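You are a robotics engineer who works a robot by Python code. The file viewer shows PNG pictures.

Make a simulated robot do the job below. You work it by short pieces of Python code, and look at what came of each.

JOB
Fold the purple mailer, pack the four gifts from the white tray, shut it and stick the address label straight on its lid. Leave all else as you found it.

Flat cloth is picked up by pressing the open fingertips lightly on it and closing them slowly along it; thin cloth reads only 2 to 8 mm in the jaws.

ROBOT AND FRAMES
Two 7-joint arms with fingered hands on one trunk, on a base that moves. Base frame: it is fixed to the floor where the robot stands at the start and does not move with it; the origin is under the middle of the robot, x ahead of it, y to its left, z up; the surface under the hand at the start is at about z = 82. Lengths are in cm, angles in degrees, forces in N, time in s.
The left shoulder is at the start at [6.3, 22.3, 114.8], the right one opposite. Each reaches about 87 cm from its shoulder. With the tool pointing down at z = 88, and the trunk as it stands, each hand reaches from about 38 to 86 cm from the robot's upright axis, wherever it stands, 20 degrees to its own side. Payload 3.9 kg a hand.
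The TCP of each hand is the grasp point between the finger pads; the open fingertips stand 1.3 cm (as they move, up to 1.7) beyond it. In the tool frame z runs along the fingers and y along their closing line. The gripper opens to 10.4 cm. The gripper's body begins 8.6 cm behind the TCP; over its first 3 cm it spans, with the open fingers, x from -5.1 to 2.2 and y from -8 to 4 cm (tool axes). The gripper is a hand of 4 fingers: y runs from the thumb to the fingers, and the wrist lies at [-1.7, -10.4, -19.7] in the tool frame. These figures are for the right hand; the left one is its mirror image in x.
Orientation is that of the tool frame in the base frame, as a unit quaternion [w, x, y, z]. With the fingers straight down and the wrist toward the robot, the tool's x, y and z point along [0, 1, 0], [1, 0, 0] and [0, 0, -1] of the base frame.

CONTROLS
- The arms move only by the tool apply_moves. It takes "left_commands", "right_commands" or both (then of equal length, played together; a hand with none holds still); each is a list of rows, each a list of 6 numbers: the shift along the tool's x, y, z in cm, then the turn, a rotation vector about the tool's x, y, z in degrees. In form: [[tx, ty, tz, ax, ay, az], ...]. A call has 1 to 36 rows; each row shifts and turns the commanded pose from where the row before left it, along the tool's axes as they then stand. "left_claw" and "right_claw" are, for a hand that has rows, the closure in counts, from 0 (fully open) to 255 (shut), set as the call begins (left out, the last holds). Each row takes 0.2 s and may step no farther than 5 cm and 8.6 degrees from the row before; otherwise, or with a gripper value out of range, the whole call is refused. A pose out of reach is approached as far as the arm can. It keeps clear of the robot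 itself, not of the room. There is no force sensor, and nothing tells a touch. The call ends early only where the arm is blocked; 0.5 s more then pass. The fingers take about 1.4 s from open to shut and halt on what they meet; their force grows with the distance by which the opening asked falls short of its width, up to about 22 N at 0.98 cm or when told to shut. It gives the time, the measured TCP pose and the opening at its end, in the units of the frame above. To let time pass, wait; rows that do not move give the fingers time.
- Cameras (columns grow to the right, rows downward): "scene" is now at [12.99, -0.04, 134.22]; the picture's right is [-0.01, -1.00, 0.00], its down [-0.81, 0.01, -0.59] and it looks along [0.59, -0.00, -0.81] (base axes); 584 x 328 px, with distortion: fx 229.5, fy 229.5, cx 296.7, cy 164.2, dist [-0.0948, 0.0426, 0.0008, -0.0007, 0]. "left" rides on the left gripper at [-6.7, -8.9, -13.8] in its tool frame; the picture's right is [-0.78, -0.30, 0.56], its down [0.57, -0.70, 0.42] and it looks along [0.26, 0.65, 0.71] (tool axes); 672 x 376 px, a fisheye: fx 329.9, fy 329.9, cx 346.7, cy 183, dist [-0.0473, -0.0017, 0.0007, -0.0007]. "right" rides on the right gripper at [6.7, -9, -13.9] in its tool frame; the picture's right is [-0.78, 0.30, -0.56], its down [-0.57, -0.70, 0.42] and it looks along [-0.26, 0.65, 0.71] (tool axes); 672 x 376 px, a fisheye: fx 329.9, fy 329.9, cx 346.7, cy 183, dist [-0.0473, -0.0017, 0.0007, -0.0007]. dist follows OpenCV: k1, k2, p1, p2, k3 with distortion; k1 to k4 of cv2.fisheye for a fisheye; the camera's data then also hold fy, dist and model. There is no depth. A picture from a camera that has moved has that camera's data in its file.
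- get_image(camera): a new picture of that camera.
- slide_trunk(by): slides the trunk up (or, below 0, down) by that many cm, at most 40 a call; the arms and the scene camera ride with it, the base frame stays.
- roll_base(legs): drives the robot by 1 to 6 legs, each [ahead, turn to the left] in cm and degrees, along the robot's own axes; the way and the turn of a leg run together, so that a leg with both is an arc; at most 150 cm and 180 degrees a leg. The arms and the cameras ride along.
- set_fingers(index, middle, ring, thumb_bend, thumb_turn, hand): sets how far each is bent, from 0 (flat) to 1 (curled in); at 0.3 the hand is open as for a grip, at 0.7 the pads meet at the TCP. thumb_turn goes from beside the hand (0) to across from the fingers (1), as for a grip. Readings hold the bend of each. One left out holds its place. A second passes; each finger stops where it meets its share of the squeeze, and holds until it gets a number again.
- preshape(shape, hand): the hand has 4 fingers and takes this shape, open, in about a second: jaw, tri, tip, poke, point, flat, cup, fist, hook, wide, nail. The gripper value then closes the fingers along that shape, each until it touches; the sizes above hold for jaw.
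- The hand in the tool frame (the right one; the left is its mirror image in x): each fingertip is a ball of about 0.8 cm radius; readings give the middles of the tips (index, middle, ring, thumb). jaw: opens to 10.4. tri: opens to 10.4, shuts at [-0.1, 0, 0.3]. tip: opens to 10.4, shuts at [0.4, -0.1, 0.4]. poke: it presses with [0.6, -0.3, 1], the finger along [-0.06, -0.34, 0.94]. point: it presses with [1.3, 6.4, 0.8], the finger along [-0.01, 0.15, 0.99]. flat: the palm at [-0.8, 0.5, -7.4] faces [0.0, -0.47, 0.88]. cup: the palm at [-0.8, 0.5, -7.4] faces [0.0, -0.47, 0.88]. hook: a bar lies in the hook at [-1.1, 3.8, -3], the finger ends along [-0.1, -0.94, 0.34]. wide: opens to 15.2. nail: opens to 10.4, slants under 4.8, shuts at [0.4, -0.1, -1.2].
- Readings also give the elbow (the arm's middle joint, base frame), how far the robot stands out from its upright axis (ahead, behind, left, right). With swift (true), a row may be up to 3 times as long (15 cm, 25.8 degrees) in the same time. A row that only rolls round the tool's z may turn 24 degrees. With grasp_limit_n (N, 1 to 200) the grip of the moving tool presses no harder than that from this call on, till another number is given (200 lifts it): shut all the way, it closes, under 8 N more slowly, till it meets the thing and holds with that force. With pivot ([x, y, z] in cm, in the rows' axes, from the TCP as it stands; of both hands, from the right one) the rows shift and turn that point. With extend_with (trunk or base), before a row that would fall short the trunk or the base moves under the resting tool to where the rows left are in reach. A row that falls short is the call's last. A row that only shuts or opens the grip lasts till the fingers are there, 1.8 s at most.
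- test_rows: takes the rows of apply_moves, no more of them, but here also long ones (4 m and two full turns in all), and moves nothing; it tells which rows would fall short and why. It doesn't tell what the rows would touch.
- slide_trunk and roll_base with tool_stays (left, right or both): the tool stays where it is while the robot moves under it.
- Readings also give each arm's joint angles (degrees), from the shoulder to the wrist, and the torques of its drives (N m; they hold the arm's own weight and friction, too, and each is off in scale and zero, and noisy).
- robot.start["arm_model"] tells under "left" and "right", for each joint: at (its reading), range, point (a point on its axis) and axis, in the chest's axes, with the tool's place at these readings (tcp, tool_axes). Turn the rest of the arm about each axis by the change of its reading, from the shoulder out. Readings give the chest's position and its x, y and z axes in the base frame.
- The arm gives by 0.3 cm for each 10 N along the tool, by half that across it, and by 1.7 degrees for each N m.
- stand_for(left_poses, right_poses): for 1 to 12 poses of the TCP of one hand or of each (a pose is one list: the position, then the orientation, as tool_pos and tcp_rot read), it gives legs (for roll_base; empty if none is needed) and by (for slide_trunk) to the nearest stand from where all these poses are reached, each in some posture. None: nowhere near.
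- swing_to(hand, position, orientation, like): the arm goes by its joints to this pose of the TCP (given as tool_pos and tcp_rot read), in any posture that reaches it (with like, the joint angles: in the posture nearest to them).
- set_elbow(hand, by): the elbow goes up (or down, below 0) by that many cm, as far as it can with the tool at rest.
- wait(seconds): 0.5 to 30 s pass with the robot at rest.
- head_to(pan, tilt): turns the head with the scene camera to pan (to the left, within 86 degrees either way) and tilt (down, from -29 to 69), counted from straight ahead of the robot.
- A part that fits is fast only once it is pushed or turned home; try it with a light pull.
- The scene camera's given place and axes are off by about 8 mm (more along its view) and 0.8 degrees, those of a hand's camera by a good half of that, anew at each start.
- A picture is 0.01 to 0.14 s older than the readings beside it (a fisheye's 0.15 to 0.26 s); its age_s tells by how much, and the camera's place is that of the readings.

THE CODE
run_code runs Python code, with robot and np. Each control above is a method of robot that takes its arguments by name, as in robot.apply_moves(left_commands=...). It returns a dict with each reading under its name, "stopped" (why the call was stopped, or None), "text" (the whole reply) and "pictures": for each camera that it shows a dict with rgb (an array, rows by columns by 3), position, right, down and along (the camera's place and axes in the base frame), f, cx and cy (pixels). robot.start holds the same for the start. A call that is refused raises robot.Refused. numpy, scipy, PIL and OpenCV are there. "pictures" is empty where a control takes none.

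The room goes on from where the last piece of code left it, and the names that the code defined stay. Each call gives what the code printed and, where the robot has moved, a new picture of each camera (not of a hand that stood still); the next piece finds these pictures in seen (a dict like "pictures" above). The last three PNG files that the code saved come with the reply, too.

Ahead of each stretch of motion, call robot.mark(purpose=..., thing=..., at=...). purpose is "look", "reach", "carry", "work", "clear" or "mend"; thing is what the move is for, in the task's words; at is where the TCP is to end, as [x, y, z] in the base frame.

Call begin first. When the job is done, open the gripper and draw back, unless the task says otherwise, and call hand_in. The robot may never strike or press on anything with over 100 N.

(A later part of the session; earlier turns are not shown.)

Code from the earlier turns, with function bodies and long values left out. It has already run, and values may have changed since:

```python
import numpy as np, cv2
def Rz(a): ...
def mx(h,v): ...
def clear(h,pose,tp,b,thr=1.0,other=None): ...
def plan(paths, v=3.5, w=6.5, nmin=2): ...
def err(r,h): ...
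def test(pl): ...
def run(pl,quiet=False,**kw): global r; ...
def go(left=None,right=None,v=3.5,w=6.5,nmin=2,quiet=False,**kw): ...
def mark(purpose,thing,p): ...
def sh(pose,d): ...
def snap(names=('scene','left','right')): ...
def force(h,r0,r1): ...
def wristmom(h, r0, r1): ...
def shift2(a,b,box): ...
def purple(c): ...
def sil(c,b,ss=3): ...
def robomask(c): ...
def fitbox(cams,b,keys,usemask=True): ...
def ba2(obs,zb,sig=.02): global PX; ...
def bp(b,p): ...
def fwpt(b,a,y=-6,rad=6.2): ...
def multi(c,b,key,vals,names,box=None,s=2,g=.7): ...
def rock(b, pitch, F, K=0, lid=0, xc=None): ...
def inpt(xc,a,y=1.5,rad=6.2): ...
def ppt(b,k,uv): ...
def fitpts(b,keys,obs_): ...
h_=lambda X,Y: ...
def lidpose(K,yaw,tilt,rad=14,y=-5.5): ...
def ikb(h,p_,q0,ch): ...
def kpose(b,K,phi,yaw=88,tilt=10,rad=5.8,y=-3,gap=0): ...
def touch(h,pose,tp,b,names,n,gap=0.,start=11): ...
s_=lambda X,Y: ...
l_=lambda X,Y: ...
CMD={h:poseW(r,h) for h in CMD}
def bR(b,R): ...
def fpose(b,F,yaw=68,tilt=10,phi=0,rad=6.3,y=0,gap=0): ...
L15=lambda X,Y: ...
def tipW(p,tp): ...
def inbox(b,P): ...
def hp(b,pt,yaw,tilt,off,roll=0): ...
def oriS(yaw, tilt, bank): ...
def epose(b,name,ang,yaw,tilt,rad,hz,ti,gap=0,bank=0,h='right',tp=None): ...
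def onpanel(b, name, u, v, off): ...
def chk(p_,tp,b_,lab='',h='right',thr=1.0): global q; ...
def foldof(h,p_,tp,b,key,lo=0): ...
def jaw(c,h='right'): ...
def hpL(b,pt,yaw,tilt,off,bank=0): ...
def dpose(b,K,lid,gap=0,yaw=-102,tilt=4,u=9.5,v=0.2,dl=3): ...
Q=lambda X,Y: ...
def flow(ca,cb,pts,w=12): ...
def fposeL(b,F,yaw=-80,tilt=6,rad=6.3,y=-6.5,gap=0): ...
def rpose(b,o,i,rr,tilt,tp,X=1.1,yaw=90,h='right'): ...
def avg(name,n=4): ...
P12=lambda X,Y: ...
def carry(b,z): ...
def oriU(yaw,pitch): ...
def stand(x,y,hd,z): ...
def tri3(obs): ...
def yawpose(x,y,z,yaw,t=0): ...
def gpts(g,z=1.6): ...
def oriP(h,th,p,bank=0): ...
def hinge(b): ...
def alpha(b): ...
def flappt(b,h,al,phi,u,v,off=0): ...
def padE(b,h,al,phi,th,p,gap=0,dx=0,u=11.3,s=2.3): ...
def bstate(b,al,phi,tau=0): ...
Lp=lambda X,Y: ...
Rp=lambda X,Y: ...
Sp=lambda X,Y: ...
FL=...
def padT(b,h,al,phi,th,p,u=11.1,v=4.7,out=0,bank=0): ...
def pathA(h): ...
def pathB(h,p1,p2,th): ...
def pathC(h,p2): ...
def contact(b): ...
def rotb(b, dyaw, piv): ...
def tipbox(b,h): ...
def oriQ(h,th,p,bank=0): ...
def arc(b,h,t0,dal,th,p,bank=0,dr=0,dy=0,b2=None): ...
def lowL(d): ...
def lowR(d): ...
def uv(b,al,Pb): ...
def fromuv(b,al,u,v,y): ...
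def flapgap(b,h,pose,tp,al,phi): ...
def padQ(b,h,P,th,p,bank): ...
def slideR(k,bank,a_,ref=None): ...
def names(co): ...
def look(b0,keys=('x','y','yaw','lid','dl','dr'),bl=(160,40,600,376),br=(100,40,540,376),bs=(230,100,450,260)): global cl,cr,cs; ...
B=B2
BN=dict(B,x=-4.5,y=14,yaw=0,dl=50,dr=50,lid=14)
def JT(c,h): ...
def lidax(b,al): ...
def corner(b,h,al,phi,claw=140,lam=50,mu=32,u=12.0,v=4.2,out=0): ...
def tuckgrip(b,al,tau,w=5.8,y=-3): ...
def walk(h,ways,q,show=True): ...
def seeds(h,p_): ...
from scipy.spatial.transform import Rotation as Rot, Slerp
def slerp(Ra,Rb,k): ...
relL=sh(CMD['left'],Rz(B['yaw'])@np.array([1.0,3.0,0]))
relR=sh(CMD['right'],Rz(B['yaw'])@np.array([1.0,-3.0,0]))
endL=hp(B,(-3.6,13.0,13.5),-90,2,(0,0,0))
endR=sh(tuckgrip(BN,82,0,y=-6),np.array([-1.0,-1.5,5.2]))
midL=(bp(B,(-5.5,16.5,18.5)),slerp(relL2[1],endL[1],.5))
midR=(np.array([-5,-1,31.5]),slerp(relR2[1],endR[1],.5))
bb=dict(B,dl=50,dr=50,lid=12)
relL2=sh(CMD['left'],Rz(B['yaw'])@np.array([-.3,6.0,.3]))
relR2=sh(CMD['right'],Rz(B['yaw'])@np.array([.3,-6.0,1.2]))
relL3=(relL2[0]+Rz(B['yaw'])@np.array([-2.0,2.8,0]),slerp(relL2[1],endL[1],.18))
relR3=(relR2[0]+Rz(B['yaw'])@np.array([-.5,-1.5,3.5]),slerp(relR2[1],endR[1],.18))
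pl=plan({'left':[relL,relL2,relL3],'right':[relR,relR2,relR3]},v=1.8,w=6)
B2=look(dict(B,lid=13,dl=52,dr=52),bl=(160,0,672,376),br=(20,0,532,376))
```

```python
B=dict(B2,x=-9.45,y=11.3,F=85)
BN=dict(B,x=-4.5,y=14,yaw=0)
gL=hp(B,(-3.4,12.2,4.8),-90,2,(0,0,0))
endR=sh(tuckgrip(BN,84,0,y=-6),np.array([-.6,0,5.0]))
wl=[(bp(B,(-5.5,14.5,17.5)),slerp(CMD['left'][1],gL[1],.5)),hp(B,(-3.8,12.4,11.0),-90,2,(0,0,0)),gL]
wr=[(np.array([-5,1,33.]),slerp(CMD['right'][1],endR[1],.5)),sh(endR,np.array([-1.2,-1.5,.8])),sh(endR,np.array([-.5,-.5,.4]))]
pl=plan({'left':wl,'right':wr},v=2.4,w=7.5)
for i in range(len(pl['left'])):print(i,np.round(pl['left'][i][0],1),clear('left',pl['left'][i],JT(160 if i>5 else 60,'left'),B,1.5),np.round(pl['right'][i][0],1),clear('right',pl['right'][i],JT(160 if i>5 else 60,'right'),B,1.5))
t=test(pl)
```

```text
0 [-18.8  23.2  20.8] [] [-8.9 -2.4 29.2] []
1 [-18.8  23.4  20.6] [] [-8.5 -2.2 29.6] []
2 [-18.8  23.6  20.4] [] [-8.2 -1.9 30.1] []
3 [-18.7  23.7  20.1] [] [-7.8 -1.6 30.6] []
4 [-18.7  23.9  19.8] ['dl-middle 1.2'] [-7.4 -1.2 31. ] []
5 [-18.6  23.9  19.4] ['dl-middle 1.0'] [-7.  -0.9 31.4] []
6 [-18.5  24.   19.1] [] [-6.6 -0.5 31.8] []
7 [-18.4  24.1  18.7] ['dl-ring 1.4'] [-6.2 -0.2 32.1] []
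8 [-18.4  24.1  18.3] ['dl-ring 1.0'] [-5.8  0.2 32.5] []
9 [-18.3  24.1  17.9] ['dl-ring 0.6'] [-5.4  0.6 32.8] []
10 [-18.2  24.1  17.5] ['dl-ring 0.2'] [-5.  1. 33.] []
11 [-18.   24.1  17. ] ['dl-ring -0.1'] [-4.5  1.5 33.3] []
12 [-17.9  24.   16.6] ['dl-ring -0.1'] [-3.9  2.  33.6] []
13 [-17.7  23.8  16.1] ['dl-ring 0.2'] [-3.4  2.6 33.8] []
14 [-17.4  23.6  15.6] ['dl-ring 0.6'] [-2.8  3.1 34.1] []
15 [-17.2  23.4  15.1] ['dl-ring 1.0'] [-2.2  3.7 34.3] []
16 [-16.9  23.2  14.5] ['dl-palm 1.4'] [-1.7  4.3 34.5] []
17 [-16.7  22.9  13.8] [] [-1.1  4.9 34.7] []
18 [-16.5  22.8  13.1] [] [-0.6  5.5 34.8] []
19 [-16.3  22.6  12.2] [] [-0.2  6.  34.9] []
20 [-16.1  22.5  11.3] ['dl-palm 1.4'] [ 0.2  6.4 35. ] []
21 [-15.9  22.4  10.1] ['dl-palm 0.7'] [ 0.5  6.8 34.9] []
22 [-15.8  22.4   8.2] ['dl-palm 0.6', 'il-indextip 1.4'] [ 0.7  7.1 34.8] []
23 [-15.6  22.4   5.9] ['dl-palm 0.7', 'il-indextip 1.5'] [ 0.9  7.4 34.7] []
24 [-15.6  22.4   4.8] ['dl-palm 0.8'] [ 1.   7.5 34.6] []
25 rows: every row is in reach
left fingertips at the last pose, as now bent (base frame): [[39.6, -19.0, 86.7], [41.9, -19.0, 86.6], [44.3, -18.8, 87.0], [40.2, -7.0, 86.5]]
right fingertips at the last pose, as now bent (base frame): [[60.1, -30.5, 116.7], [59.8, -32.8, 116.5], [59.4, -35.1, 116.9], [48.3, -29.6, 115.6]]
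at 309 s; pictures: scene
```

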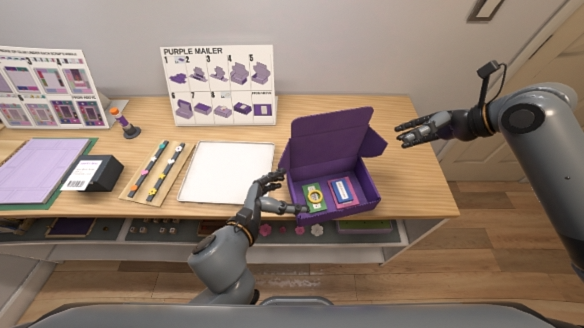

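```python
gL=hp(B,(-4.0,12.2,4.8),-90,2,(0,0,0))
wl=[(bp(B,(-7.4,14.3,17.5)),slerp(CMD['left'][1],gL[1],.5)),hp(B,(-4.5,12.4,11.0),-90,2,(0,0,0)),gL]
pl=plan({'left':wl,'right':wr},v=2.4,w=7.8)
print([clear('left',pl['left'][i],JT(160 if i>5 else 60,'left'),B,1.1) for i in range(len(pl['left']))])
t=test(pl)
if 'every row is in reach' in t:
    mark('mend','purple mailer',gL[0])
    r=run(pl,left_claw=165,right_claw=165)
    B2=look(B,bl=(160,0,672,376),br=(20,0,532,376))
```

```text
[[], [], [], [], [], [], [], [], [], [], [], [], [], [], [], [], [], [], [], [], [], [], [], [], []]
25 rows: every row is in reach
left fingertips at the last pose, as now bent (base frame): [[39.0, -19.0, 86.7], [41.3, -19.0, 86.7], [43.7, -18.8, 87.1], [39.6, -7.0, 86.5]]
right fingertips at the last pose, as now bent (base frame): [[60.1, -30.5, 116.7], [59.8, -32.8, 116.5], [59.4, -35.2, 116.9], [48.3, -29.6, 115.6]]
left tcp [-16.1   22.17   4.75] err [ 0.07 -0.07 -0.05] [-0.  -0.2  0.1] w 3.6 bend [0.56, 0.56, 0.56, 0.57, 1.0]
   tips [[-16.36, 19.47, 4.48], [-14.39, 19.87, 4.51], [-12.42, 20.32, 4.89], [-16.71, 24.78, 4.39]]
   q [74.1, 51.8, -118.3, 113.8, 11.3, -11.5, 58.9] tq [15.13, 5.64, 7.24, 1.87, -0.45, 0.31, 0.09] elb [-24.  61.  46.]
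right tcp [ 1.19  7.37 34.14] err [ 0.23 -0.13 -0.42] [0.2 0.2 0.1] w 3.73 bend [0.56, 0.56, 0.56, 0.56, 1.0]
   tips [[3.85, 8.28, 34.03], [3.81, 6.27, 34.0], [3.83, 4.18, 34.29], [-1.48, 7.42, 33.62]]
   q [46.1, 58.4, -38.7, 126.2, 40.7, -87.6, 63.0] tq [14.02, 6.9, 10.94, 2.02, -1.12, 0.6, 0.1] elb [-30. -21.  40.]
{'x': -9.45, 'y': 11.2, 'yaw': 13.31, 'lid': 10.72, 'dl': 58.0, 'dr': 54.47} alpha 85.0
left [ 9.64  9.58  9.56 14.88] [[-2.3, 13.9], [-2.5, 11.9], [-2.3, 9.8], [-2.5, 13.0]]
right [-5.9  -7.85 -9.89 -5.52] [[25.7, -5.7], [25.7, -5.2], [26.0, -4.8], [25.7, -0.3]]
at 316 s; pictures: scene, right, left, a.png, b.png, c.png
```

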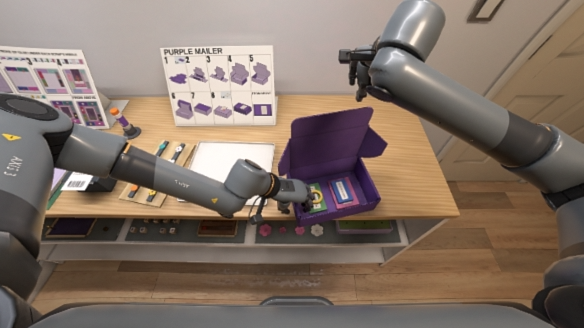

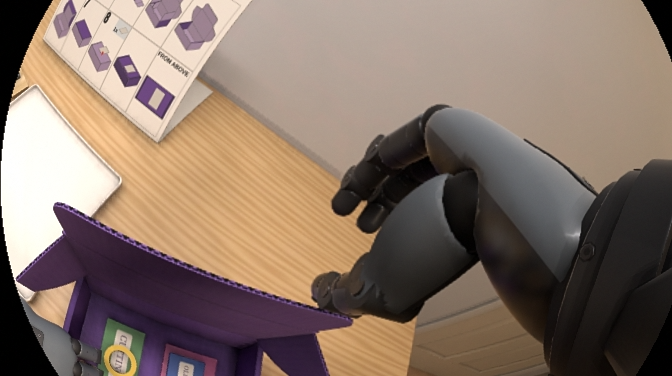

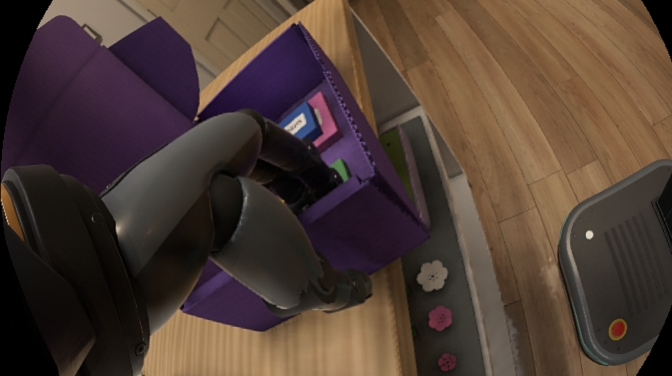

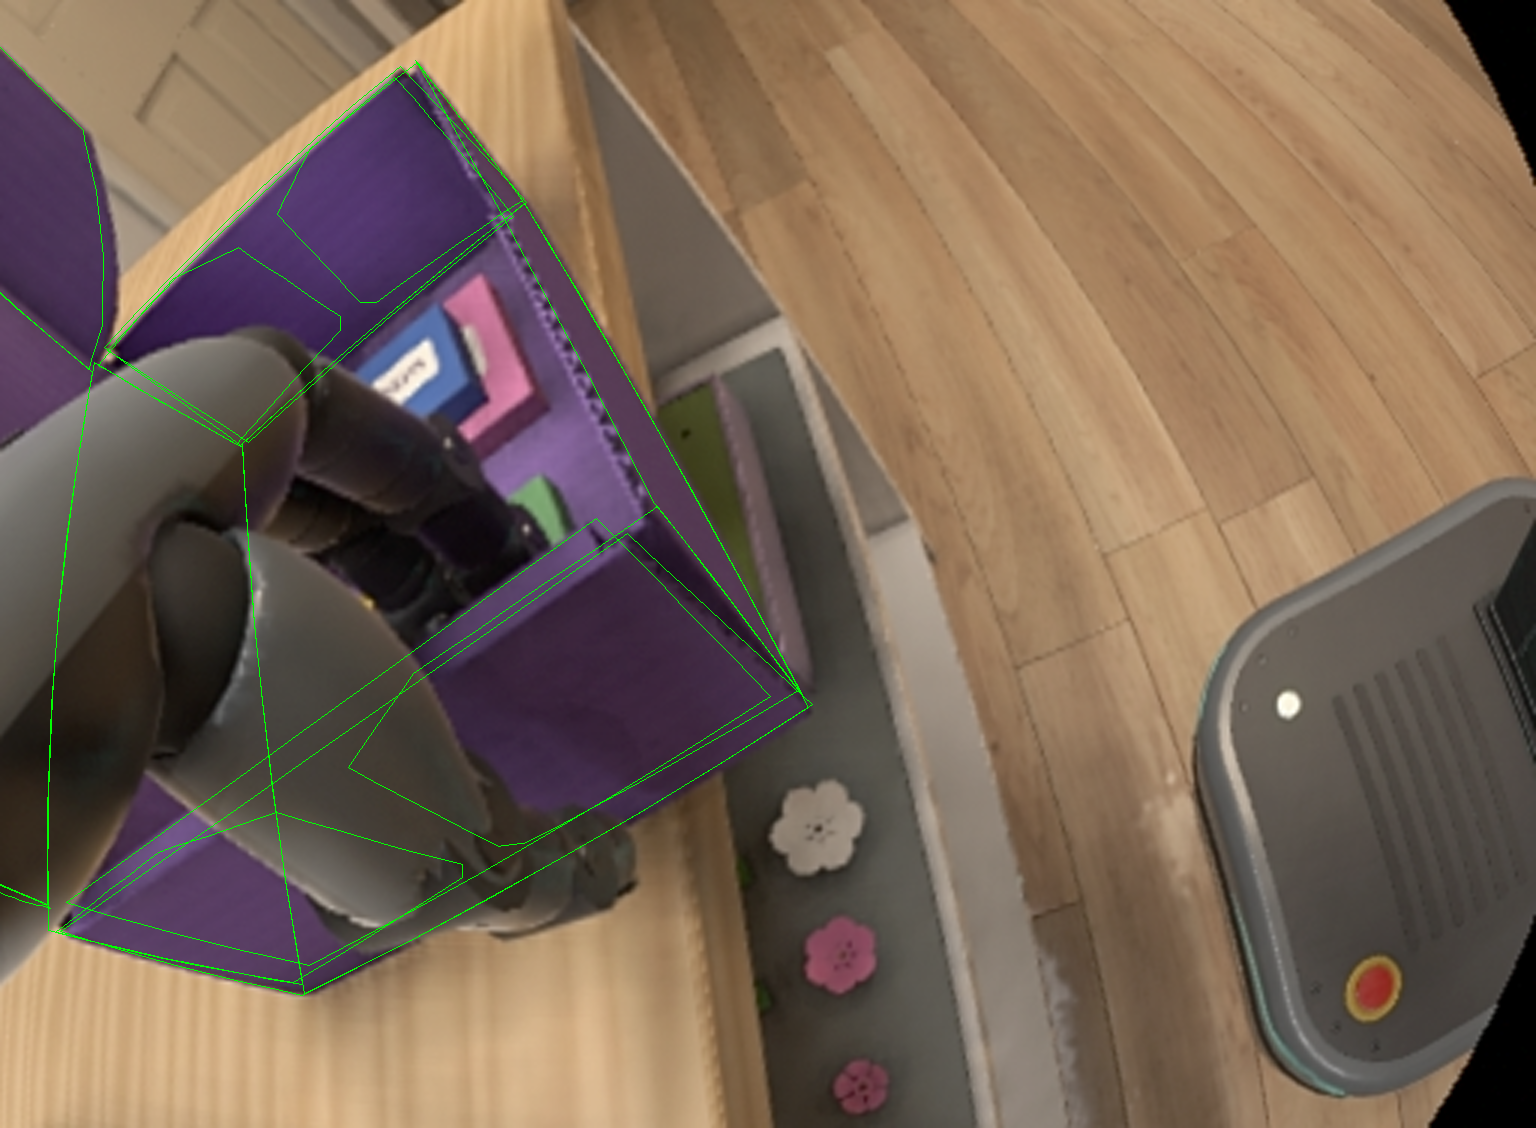

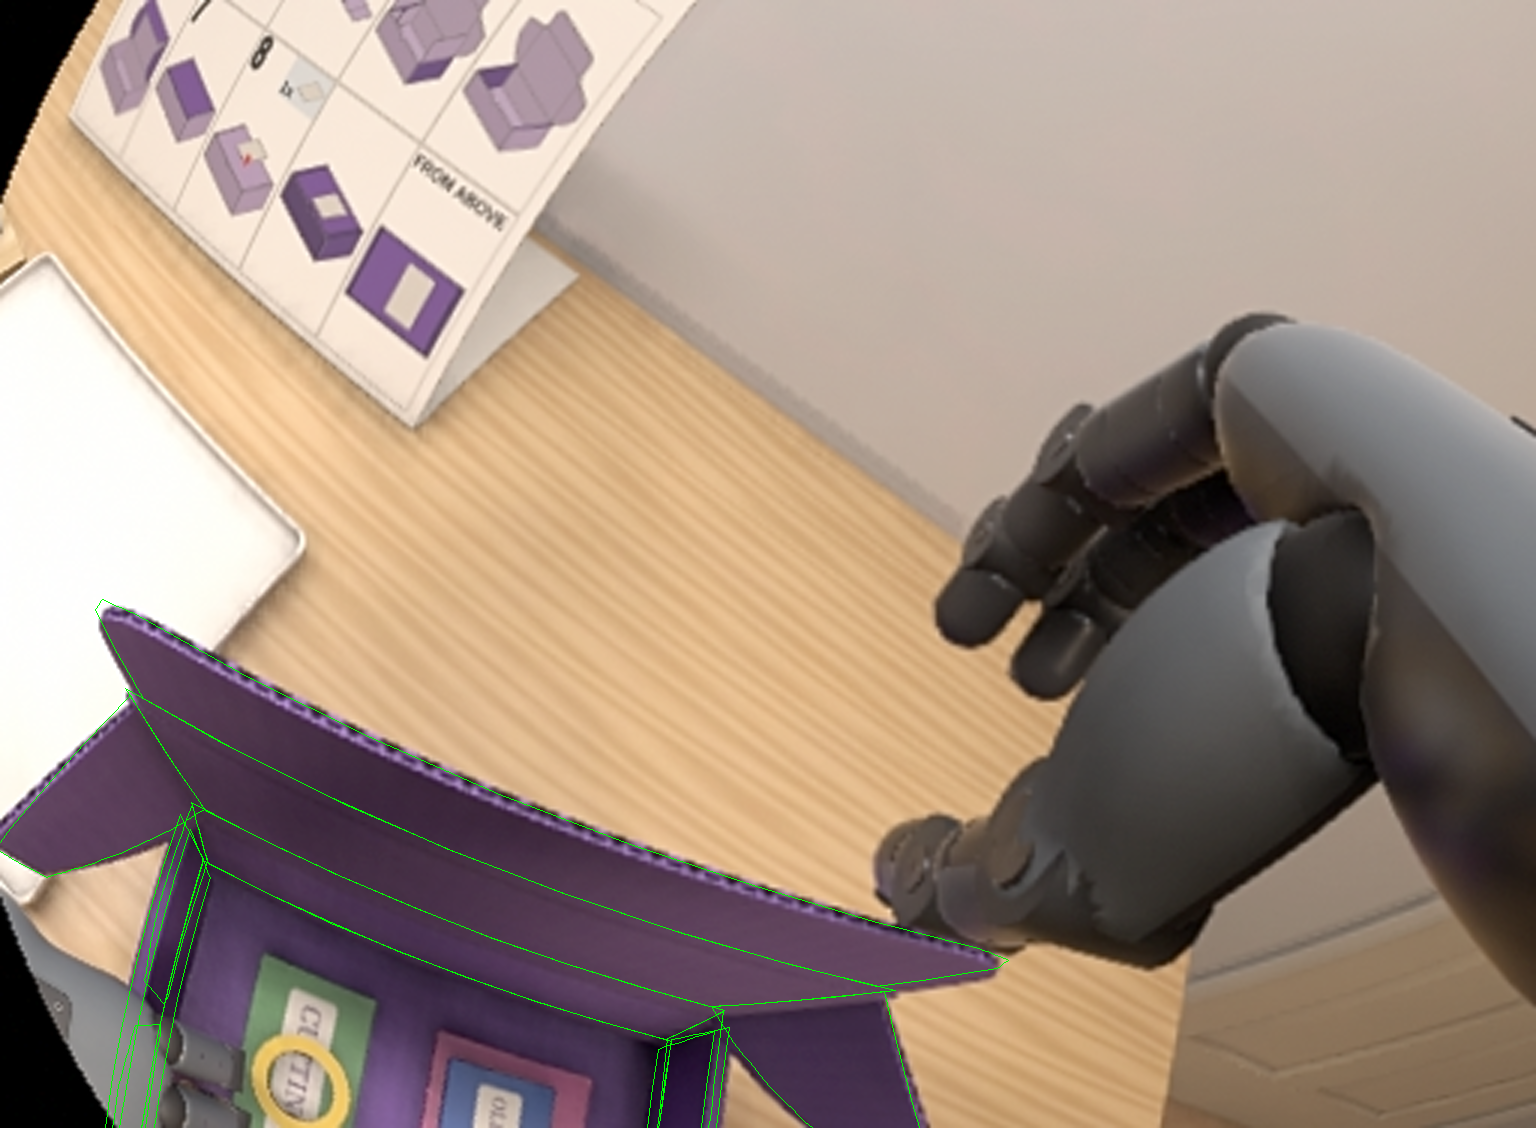

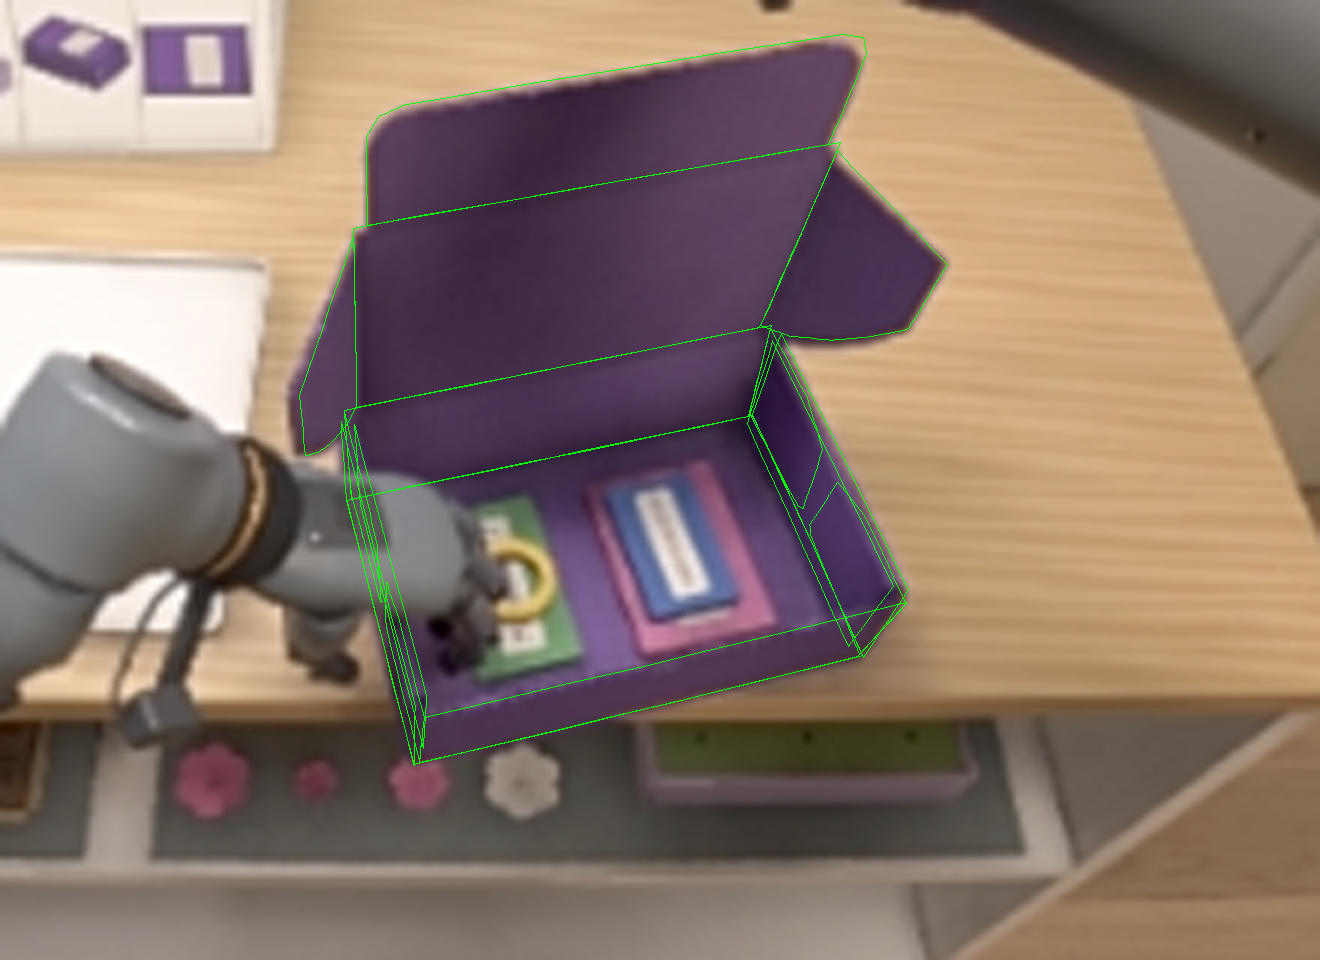

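```python
B=dict(B2,dl=55)
r=run({'left':[CMD['left']]*2},left_claw=255,grasp_limit_n=18)
locp=inbox(B,CMD['left'][0])[0];locR=Rz(-B['yaw'])@CMD['left'][1]
BN=dict(B,x=-4.8,y=13.8,yaw=0)
goal=(bp(BN,locp),bR(BN,locR))
mark('mend','purple mailer',goal[0])
pl=plan({'left':[goal]},v=1.4,w=2.5);pl['left']+=[goal]
r=run(pl)
B2=look(BN,bl=(160,0,672,376),br=(20,0,532,376),bs=(230,70,450,230))
```

```text
left tcp [-16.05  22.17   4.83] err [ 0.12 -0.07  0.03] [-0.  -0.2  0. ] w 0.57 bend [0.69, 0.68, 0.68, 0.69, 1.0]
   tips [[-16.56, 20.97, 4.59], [-14.74, 21.29, 4.47], [-12.9, 21.79, 4.78], [-16.34, 23.12, 4.51]]
   q [74.4, 51.8, -118.5, 113.7, 11.4, -11.3, 58.8] tq [15.89, 6.31, 7.58, 2.19, -0.48, 0.23, 0.14] elb [-23.  60.  46.]
left tcp [-8.75 26.11  4.77] err [ 0.04  0.02 -0.03] [-0.2 -0.1 -0.2] w 0.53 bend [0.69, 0.68, 0.67, 0.69, 1.0]
   tips [[-9.53, 25.06, 4.53], [-7.69, 24.95, 4.42], [-5.78, 25.01, 4.72], [-8.81, 27.11, 4.45]]
   q [85.8, 46.0, -130.2, 95.2, 12.8, 16.4, 56.4] tq [18.92, 7.39, 7.01, -1.24, 0.28, 0.22, 0.2] elb [-21.  57.  49.]
{'x': -5.1, 'y': 13.84, 'yaw': -0.98, 'lid': 10.59, 'dl': 57.29, 'dr': 53.03} alpha 85.2
left [11.15 11.07 11.16 13.2 ] [[-2.3, 13.7], [-2.6, 11.8], [-2.4, 9.9], [-2.4, 13.0]]
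right [-5.42 -7.43 -9.52 -6.37] [[25.9, -2.4], [25.9, -2.4], [26.2, -2.5], [26.0, 2.9]]
at 321 s; pictures: scene, left, a.png, b.png, c.png
```

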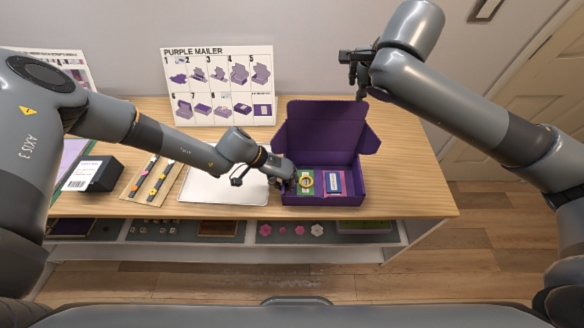

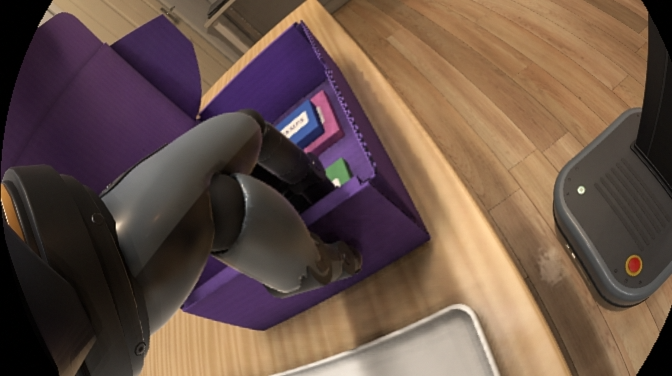

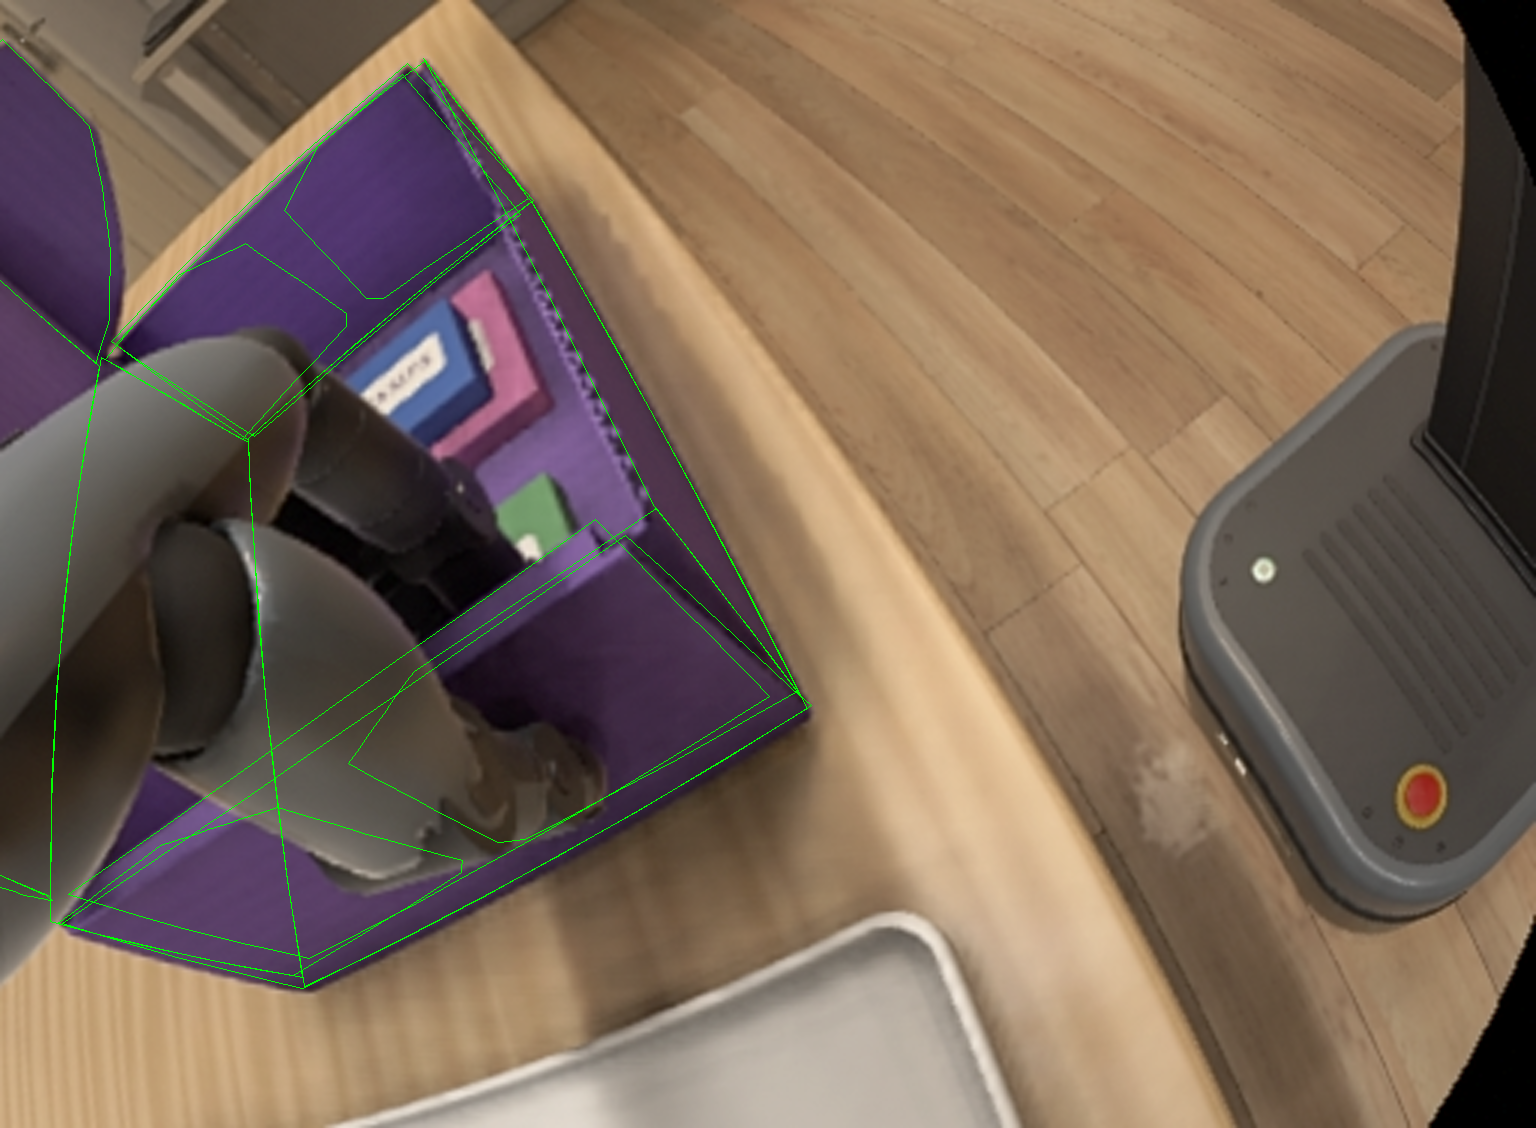

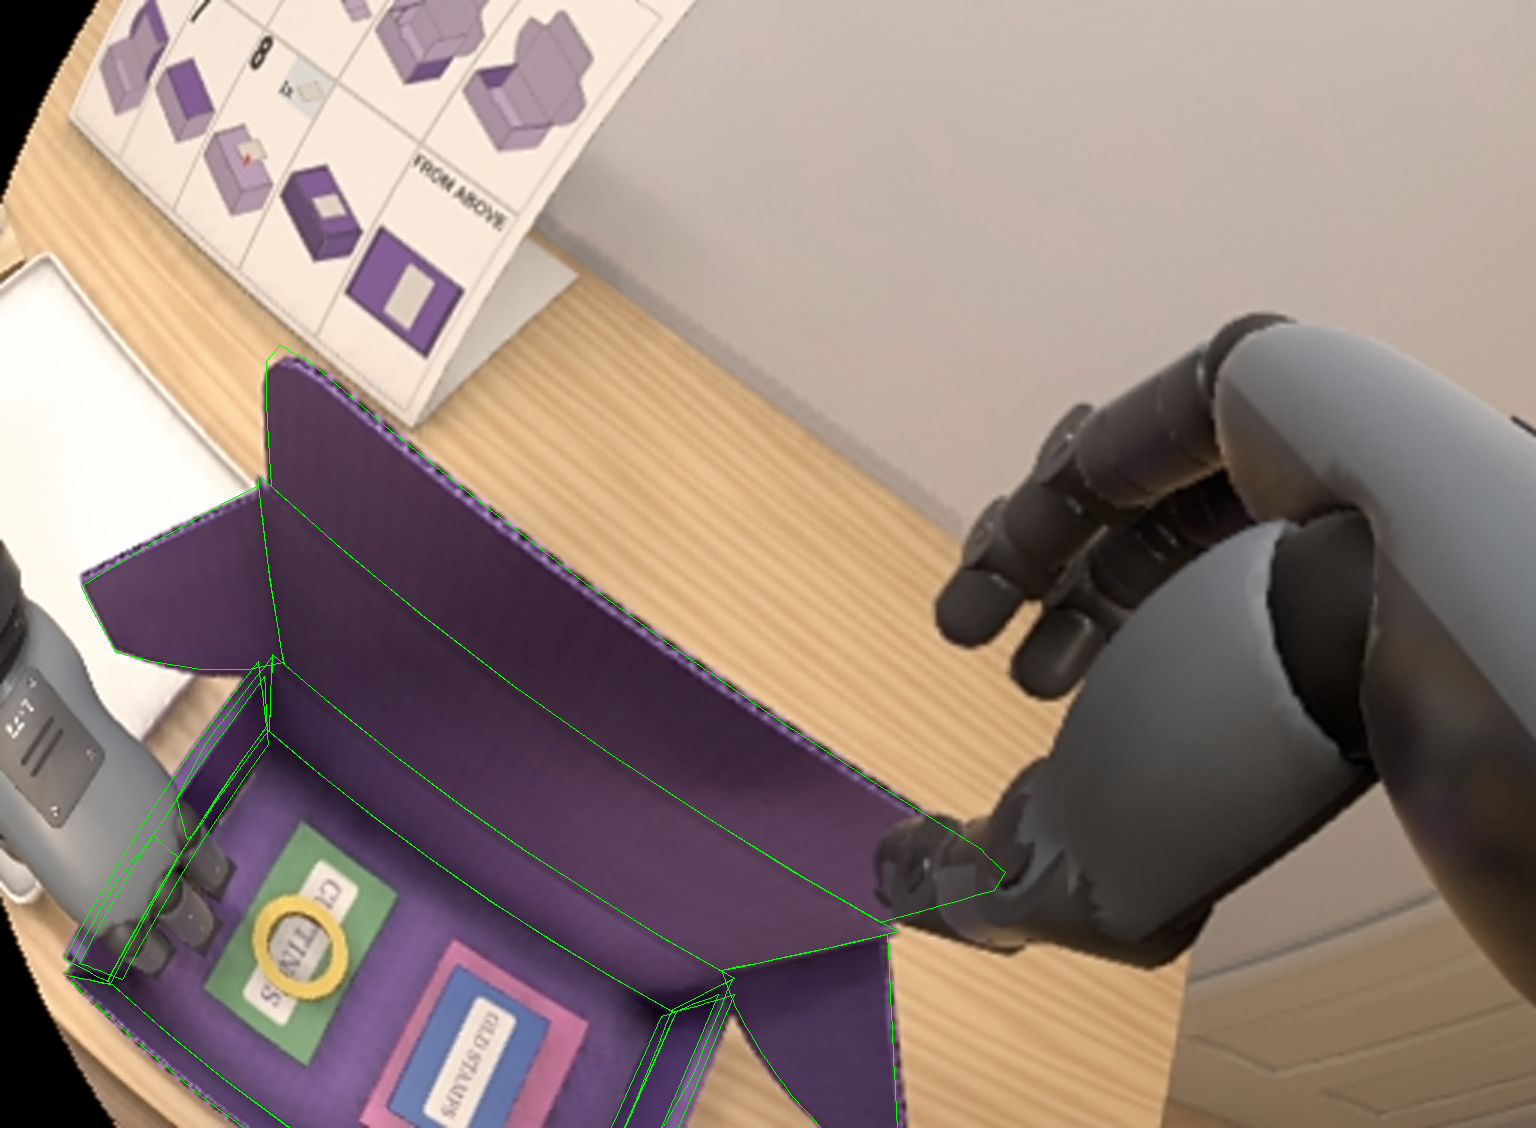

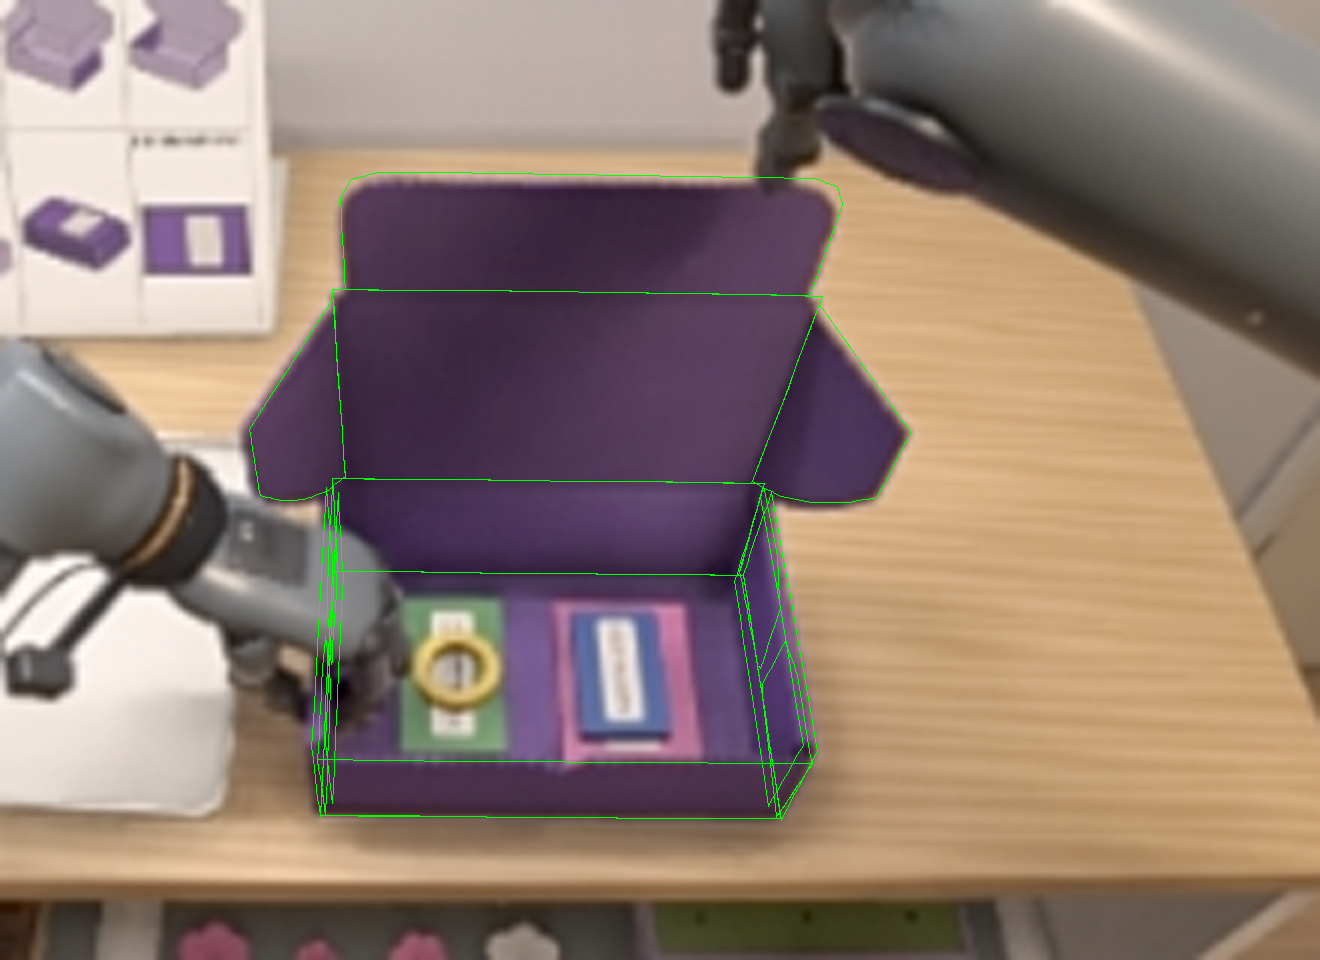

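```python
B=dict(B2,dl=55,dr=54);al=alpha(B)
def tuckgrip(b,al,tau,w=5.6,y=-4.5,lag=0):
    e,n=lidax(b,al);t,nn=lidax(b,al-tau);P=hinge(b)+15.3*e+w*t;P[1]=y
    t,nn=lidax(b,al-tau+lag);z=-t;yy=-nn
    return (bp(b,P),bR(b,np.array([np.cross(yy,z),yy,z]).T))
g0=tuckgrip(B,al,0)
seq=[(89,14),(93,28),(97,42),(101,56),(105,70),(108.5,83),(111,95),(113,105)]
fold=[tuckgrip(B,a_,t_,lag=t_*.05) for a_,t_ in seq]
pl=plan({'right':[g0]+fold},v=1.5,w=6)
t=test(pl)
for (a_,t_),p_ in zip(seq,fold):print(a_,t_,np.round(p_[0],1),clear('right',p_,JT(250,'right'),dict(B,lid=180-B['K']-a_,tuck=t_),2.0))
```

```text
18 rows: every row is in reach
right fingertips at the last pose, as now bent (base frame): [[58.6, -28.9, 107.0], [58.2, -30.8, 107.0], [57.6, -32.8, 107.2], [57.1, -29.5, 101.9]]
89 14 [ 1.9  9.2 28.7] ['tuck-indextip 0.0']
93 28 [ 2.   9.2 28.3] ['tuck-indextip -0.1']
97 42 [ 2.3  9.2 27.8] ['tuck-indextip -0.1']
101 56 [ 2.6  9.2 27. ] ['tuck-indextip -0.2']
105 70 [ 3.   9.2 26. ] ['tuck-indextip -0.2']
108.5 83 [ 3.4  9.2 24.9] ['tuck-indextip -0.2']
111 95 [ 3.7  9.2 23.8] ['tuck-indextip -0.2']
113 105 [ 4.   9.2 22.8] ['tuck-indextip -0.2']
at 321 s; pictures: scene
```

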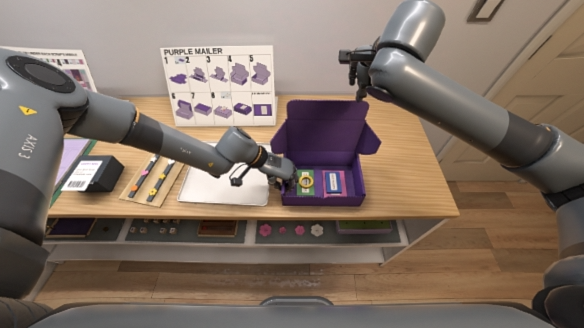

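```python
g0c=sh(g0,np.array([-.15,0,.3]))
mark('reach','purple mailer tuck flap',g0[0])
r=go(right=[sh(g0c,np.array([-.25,-.3,2.8])),g0c],v=1.6,w=5)
r=run({'right':[CMD['right']]*2},right_claw=255,grasp_limit_n=14)
B2=look(dict(B),keys=('x','y','yaw','lid','tuck'),bl=(0,0,512,376),br=(20,0,532,376),bs=(230,70,450,230))
```

```text
right tcp [ 1.81  8.99 28.84] err [ 0.11 -0.23 -0.27] [ 0.1  0.  -0. ] w 3.73 bend [0.56, 0.56, 0.56, 0.56, 1.0]
   tips [[4.48, 9.86, 28.68], [4.41, 7.85, 28.66], [4.4, 5.76, 28.95], [-0.86, 9.09, 28.36]]
   q [44.8, 55.0, -45.8, 122.7, 34.0, -84.2, 66.3] tq [14.08, 6.57, 11.18, 2.98, -1.15, 0.46, 0.13] elb [-30. -20.  38.]
right tcp [ 1.8   8.99 28.83] err [ 0.1  -0.23 -0.28] [0.1 0.  0.1] w 0.01 bend [0.71, 0.7, 0.7, 0.7, 1.0]
   tips [[2.39, 9.76, 28.61], [2.48, 7.95, 28.45], [2.3, 6.0, 28.81], [0.94, 9.01, 28.5]]
   q [44.8, 55.1, -45.8, 122.8, 34.1, -84.2, 66.1] tq [15.0, 6.94, 11.12, 2.92, -1.19, 0.54, 0.22] elb [-30. -20.  38.]
{'x': -4.94, 'y': 13.92, 'yaw': -0.24, 'lid': 10.86, 'tuck': 0.12} alpha 84.9
left [11.19 11.07 11.07 13.15] [[-2.3, 13.6], [-2.4, 11.8], [-2.3, 9.9], [-2.3, 12.9]]
right [-4.13 -5.94 -7.89 -4.88] [[20.7, -0.4], [20.5, -0.5], [20.9, -0.3], [20.7, 1.1]]
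at 325 s; pictures: scene, right, a.png, b.png, c.png
```

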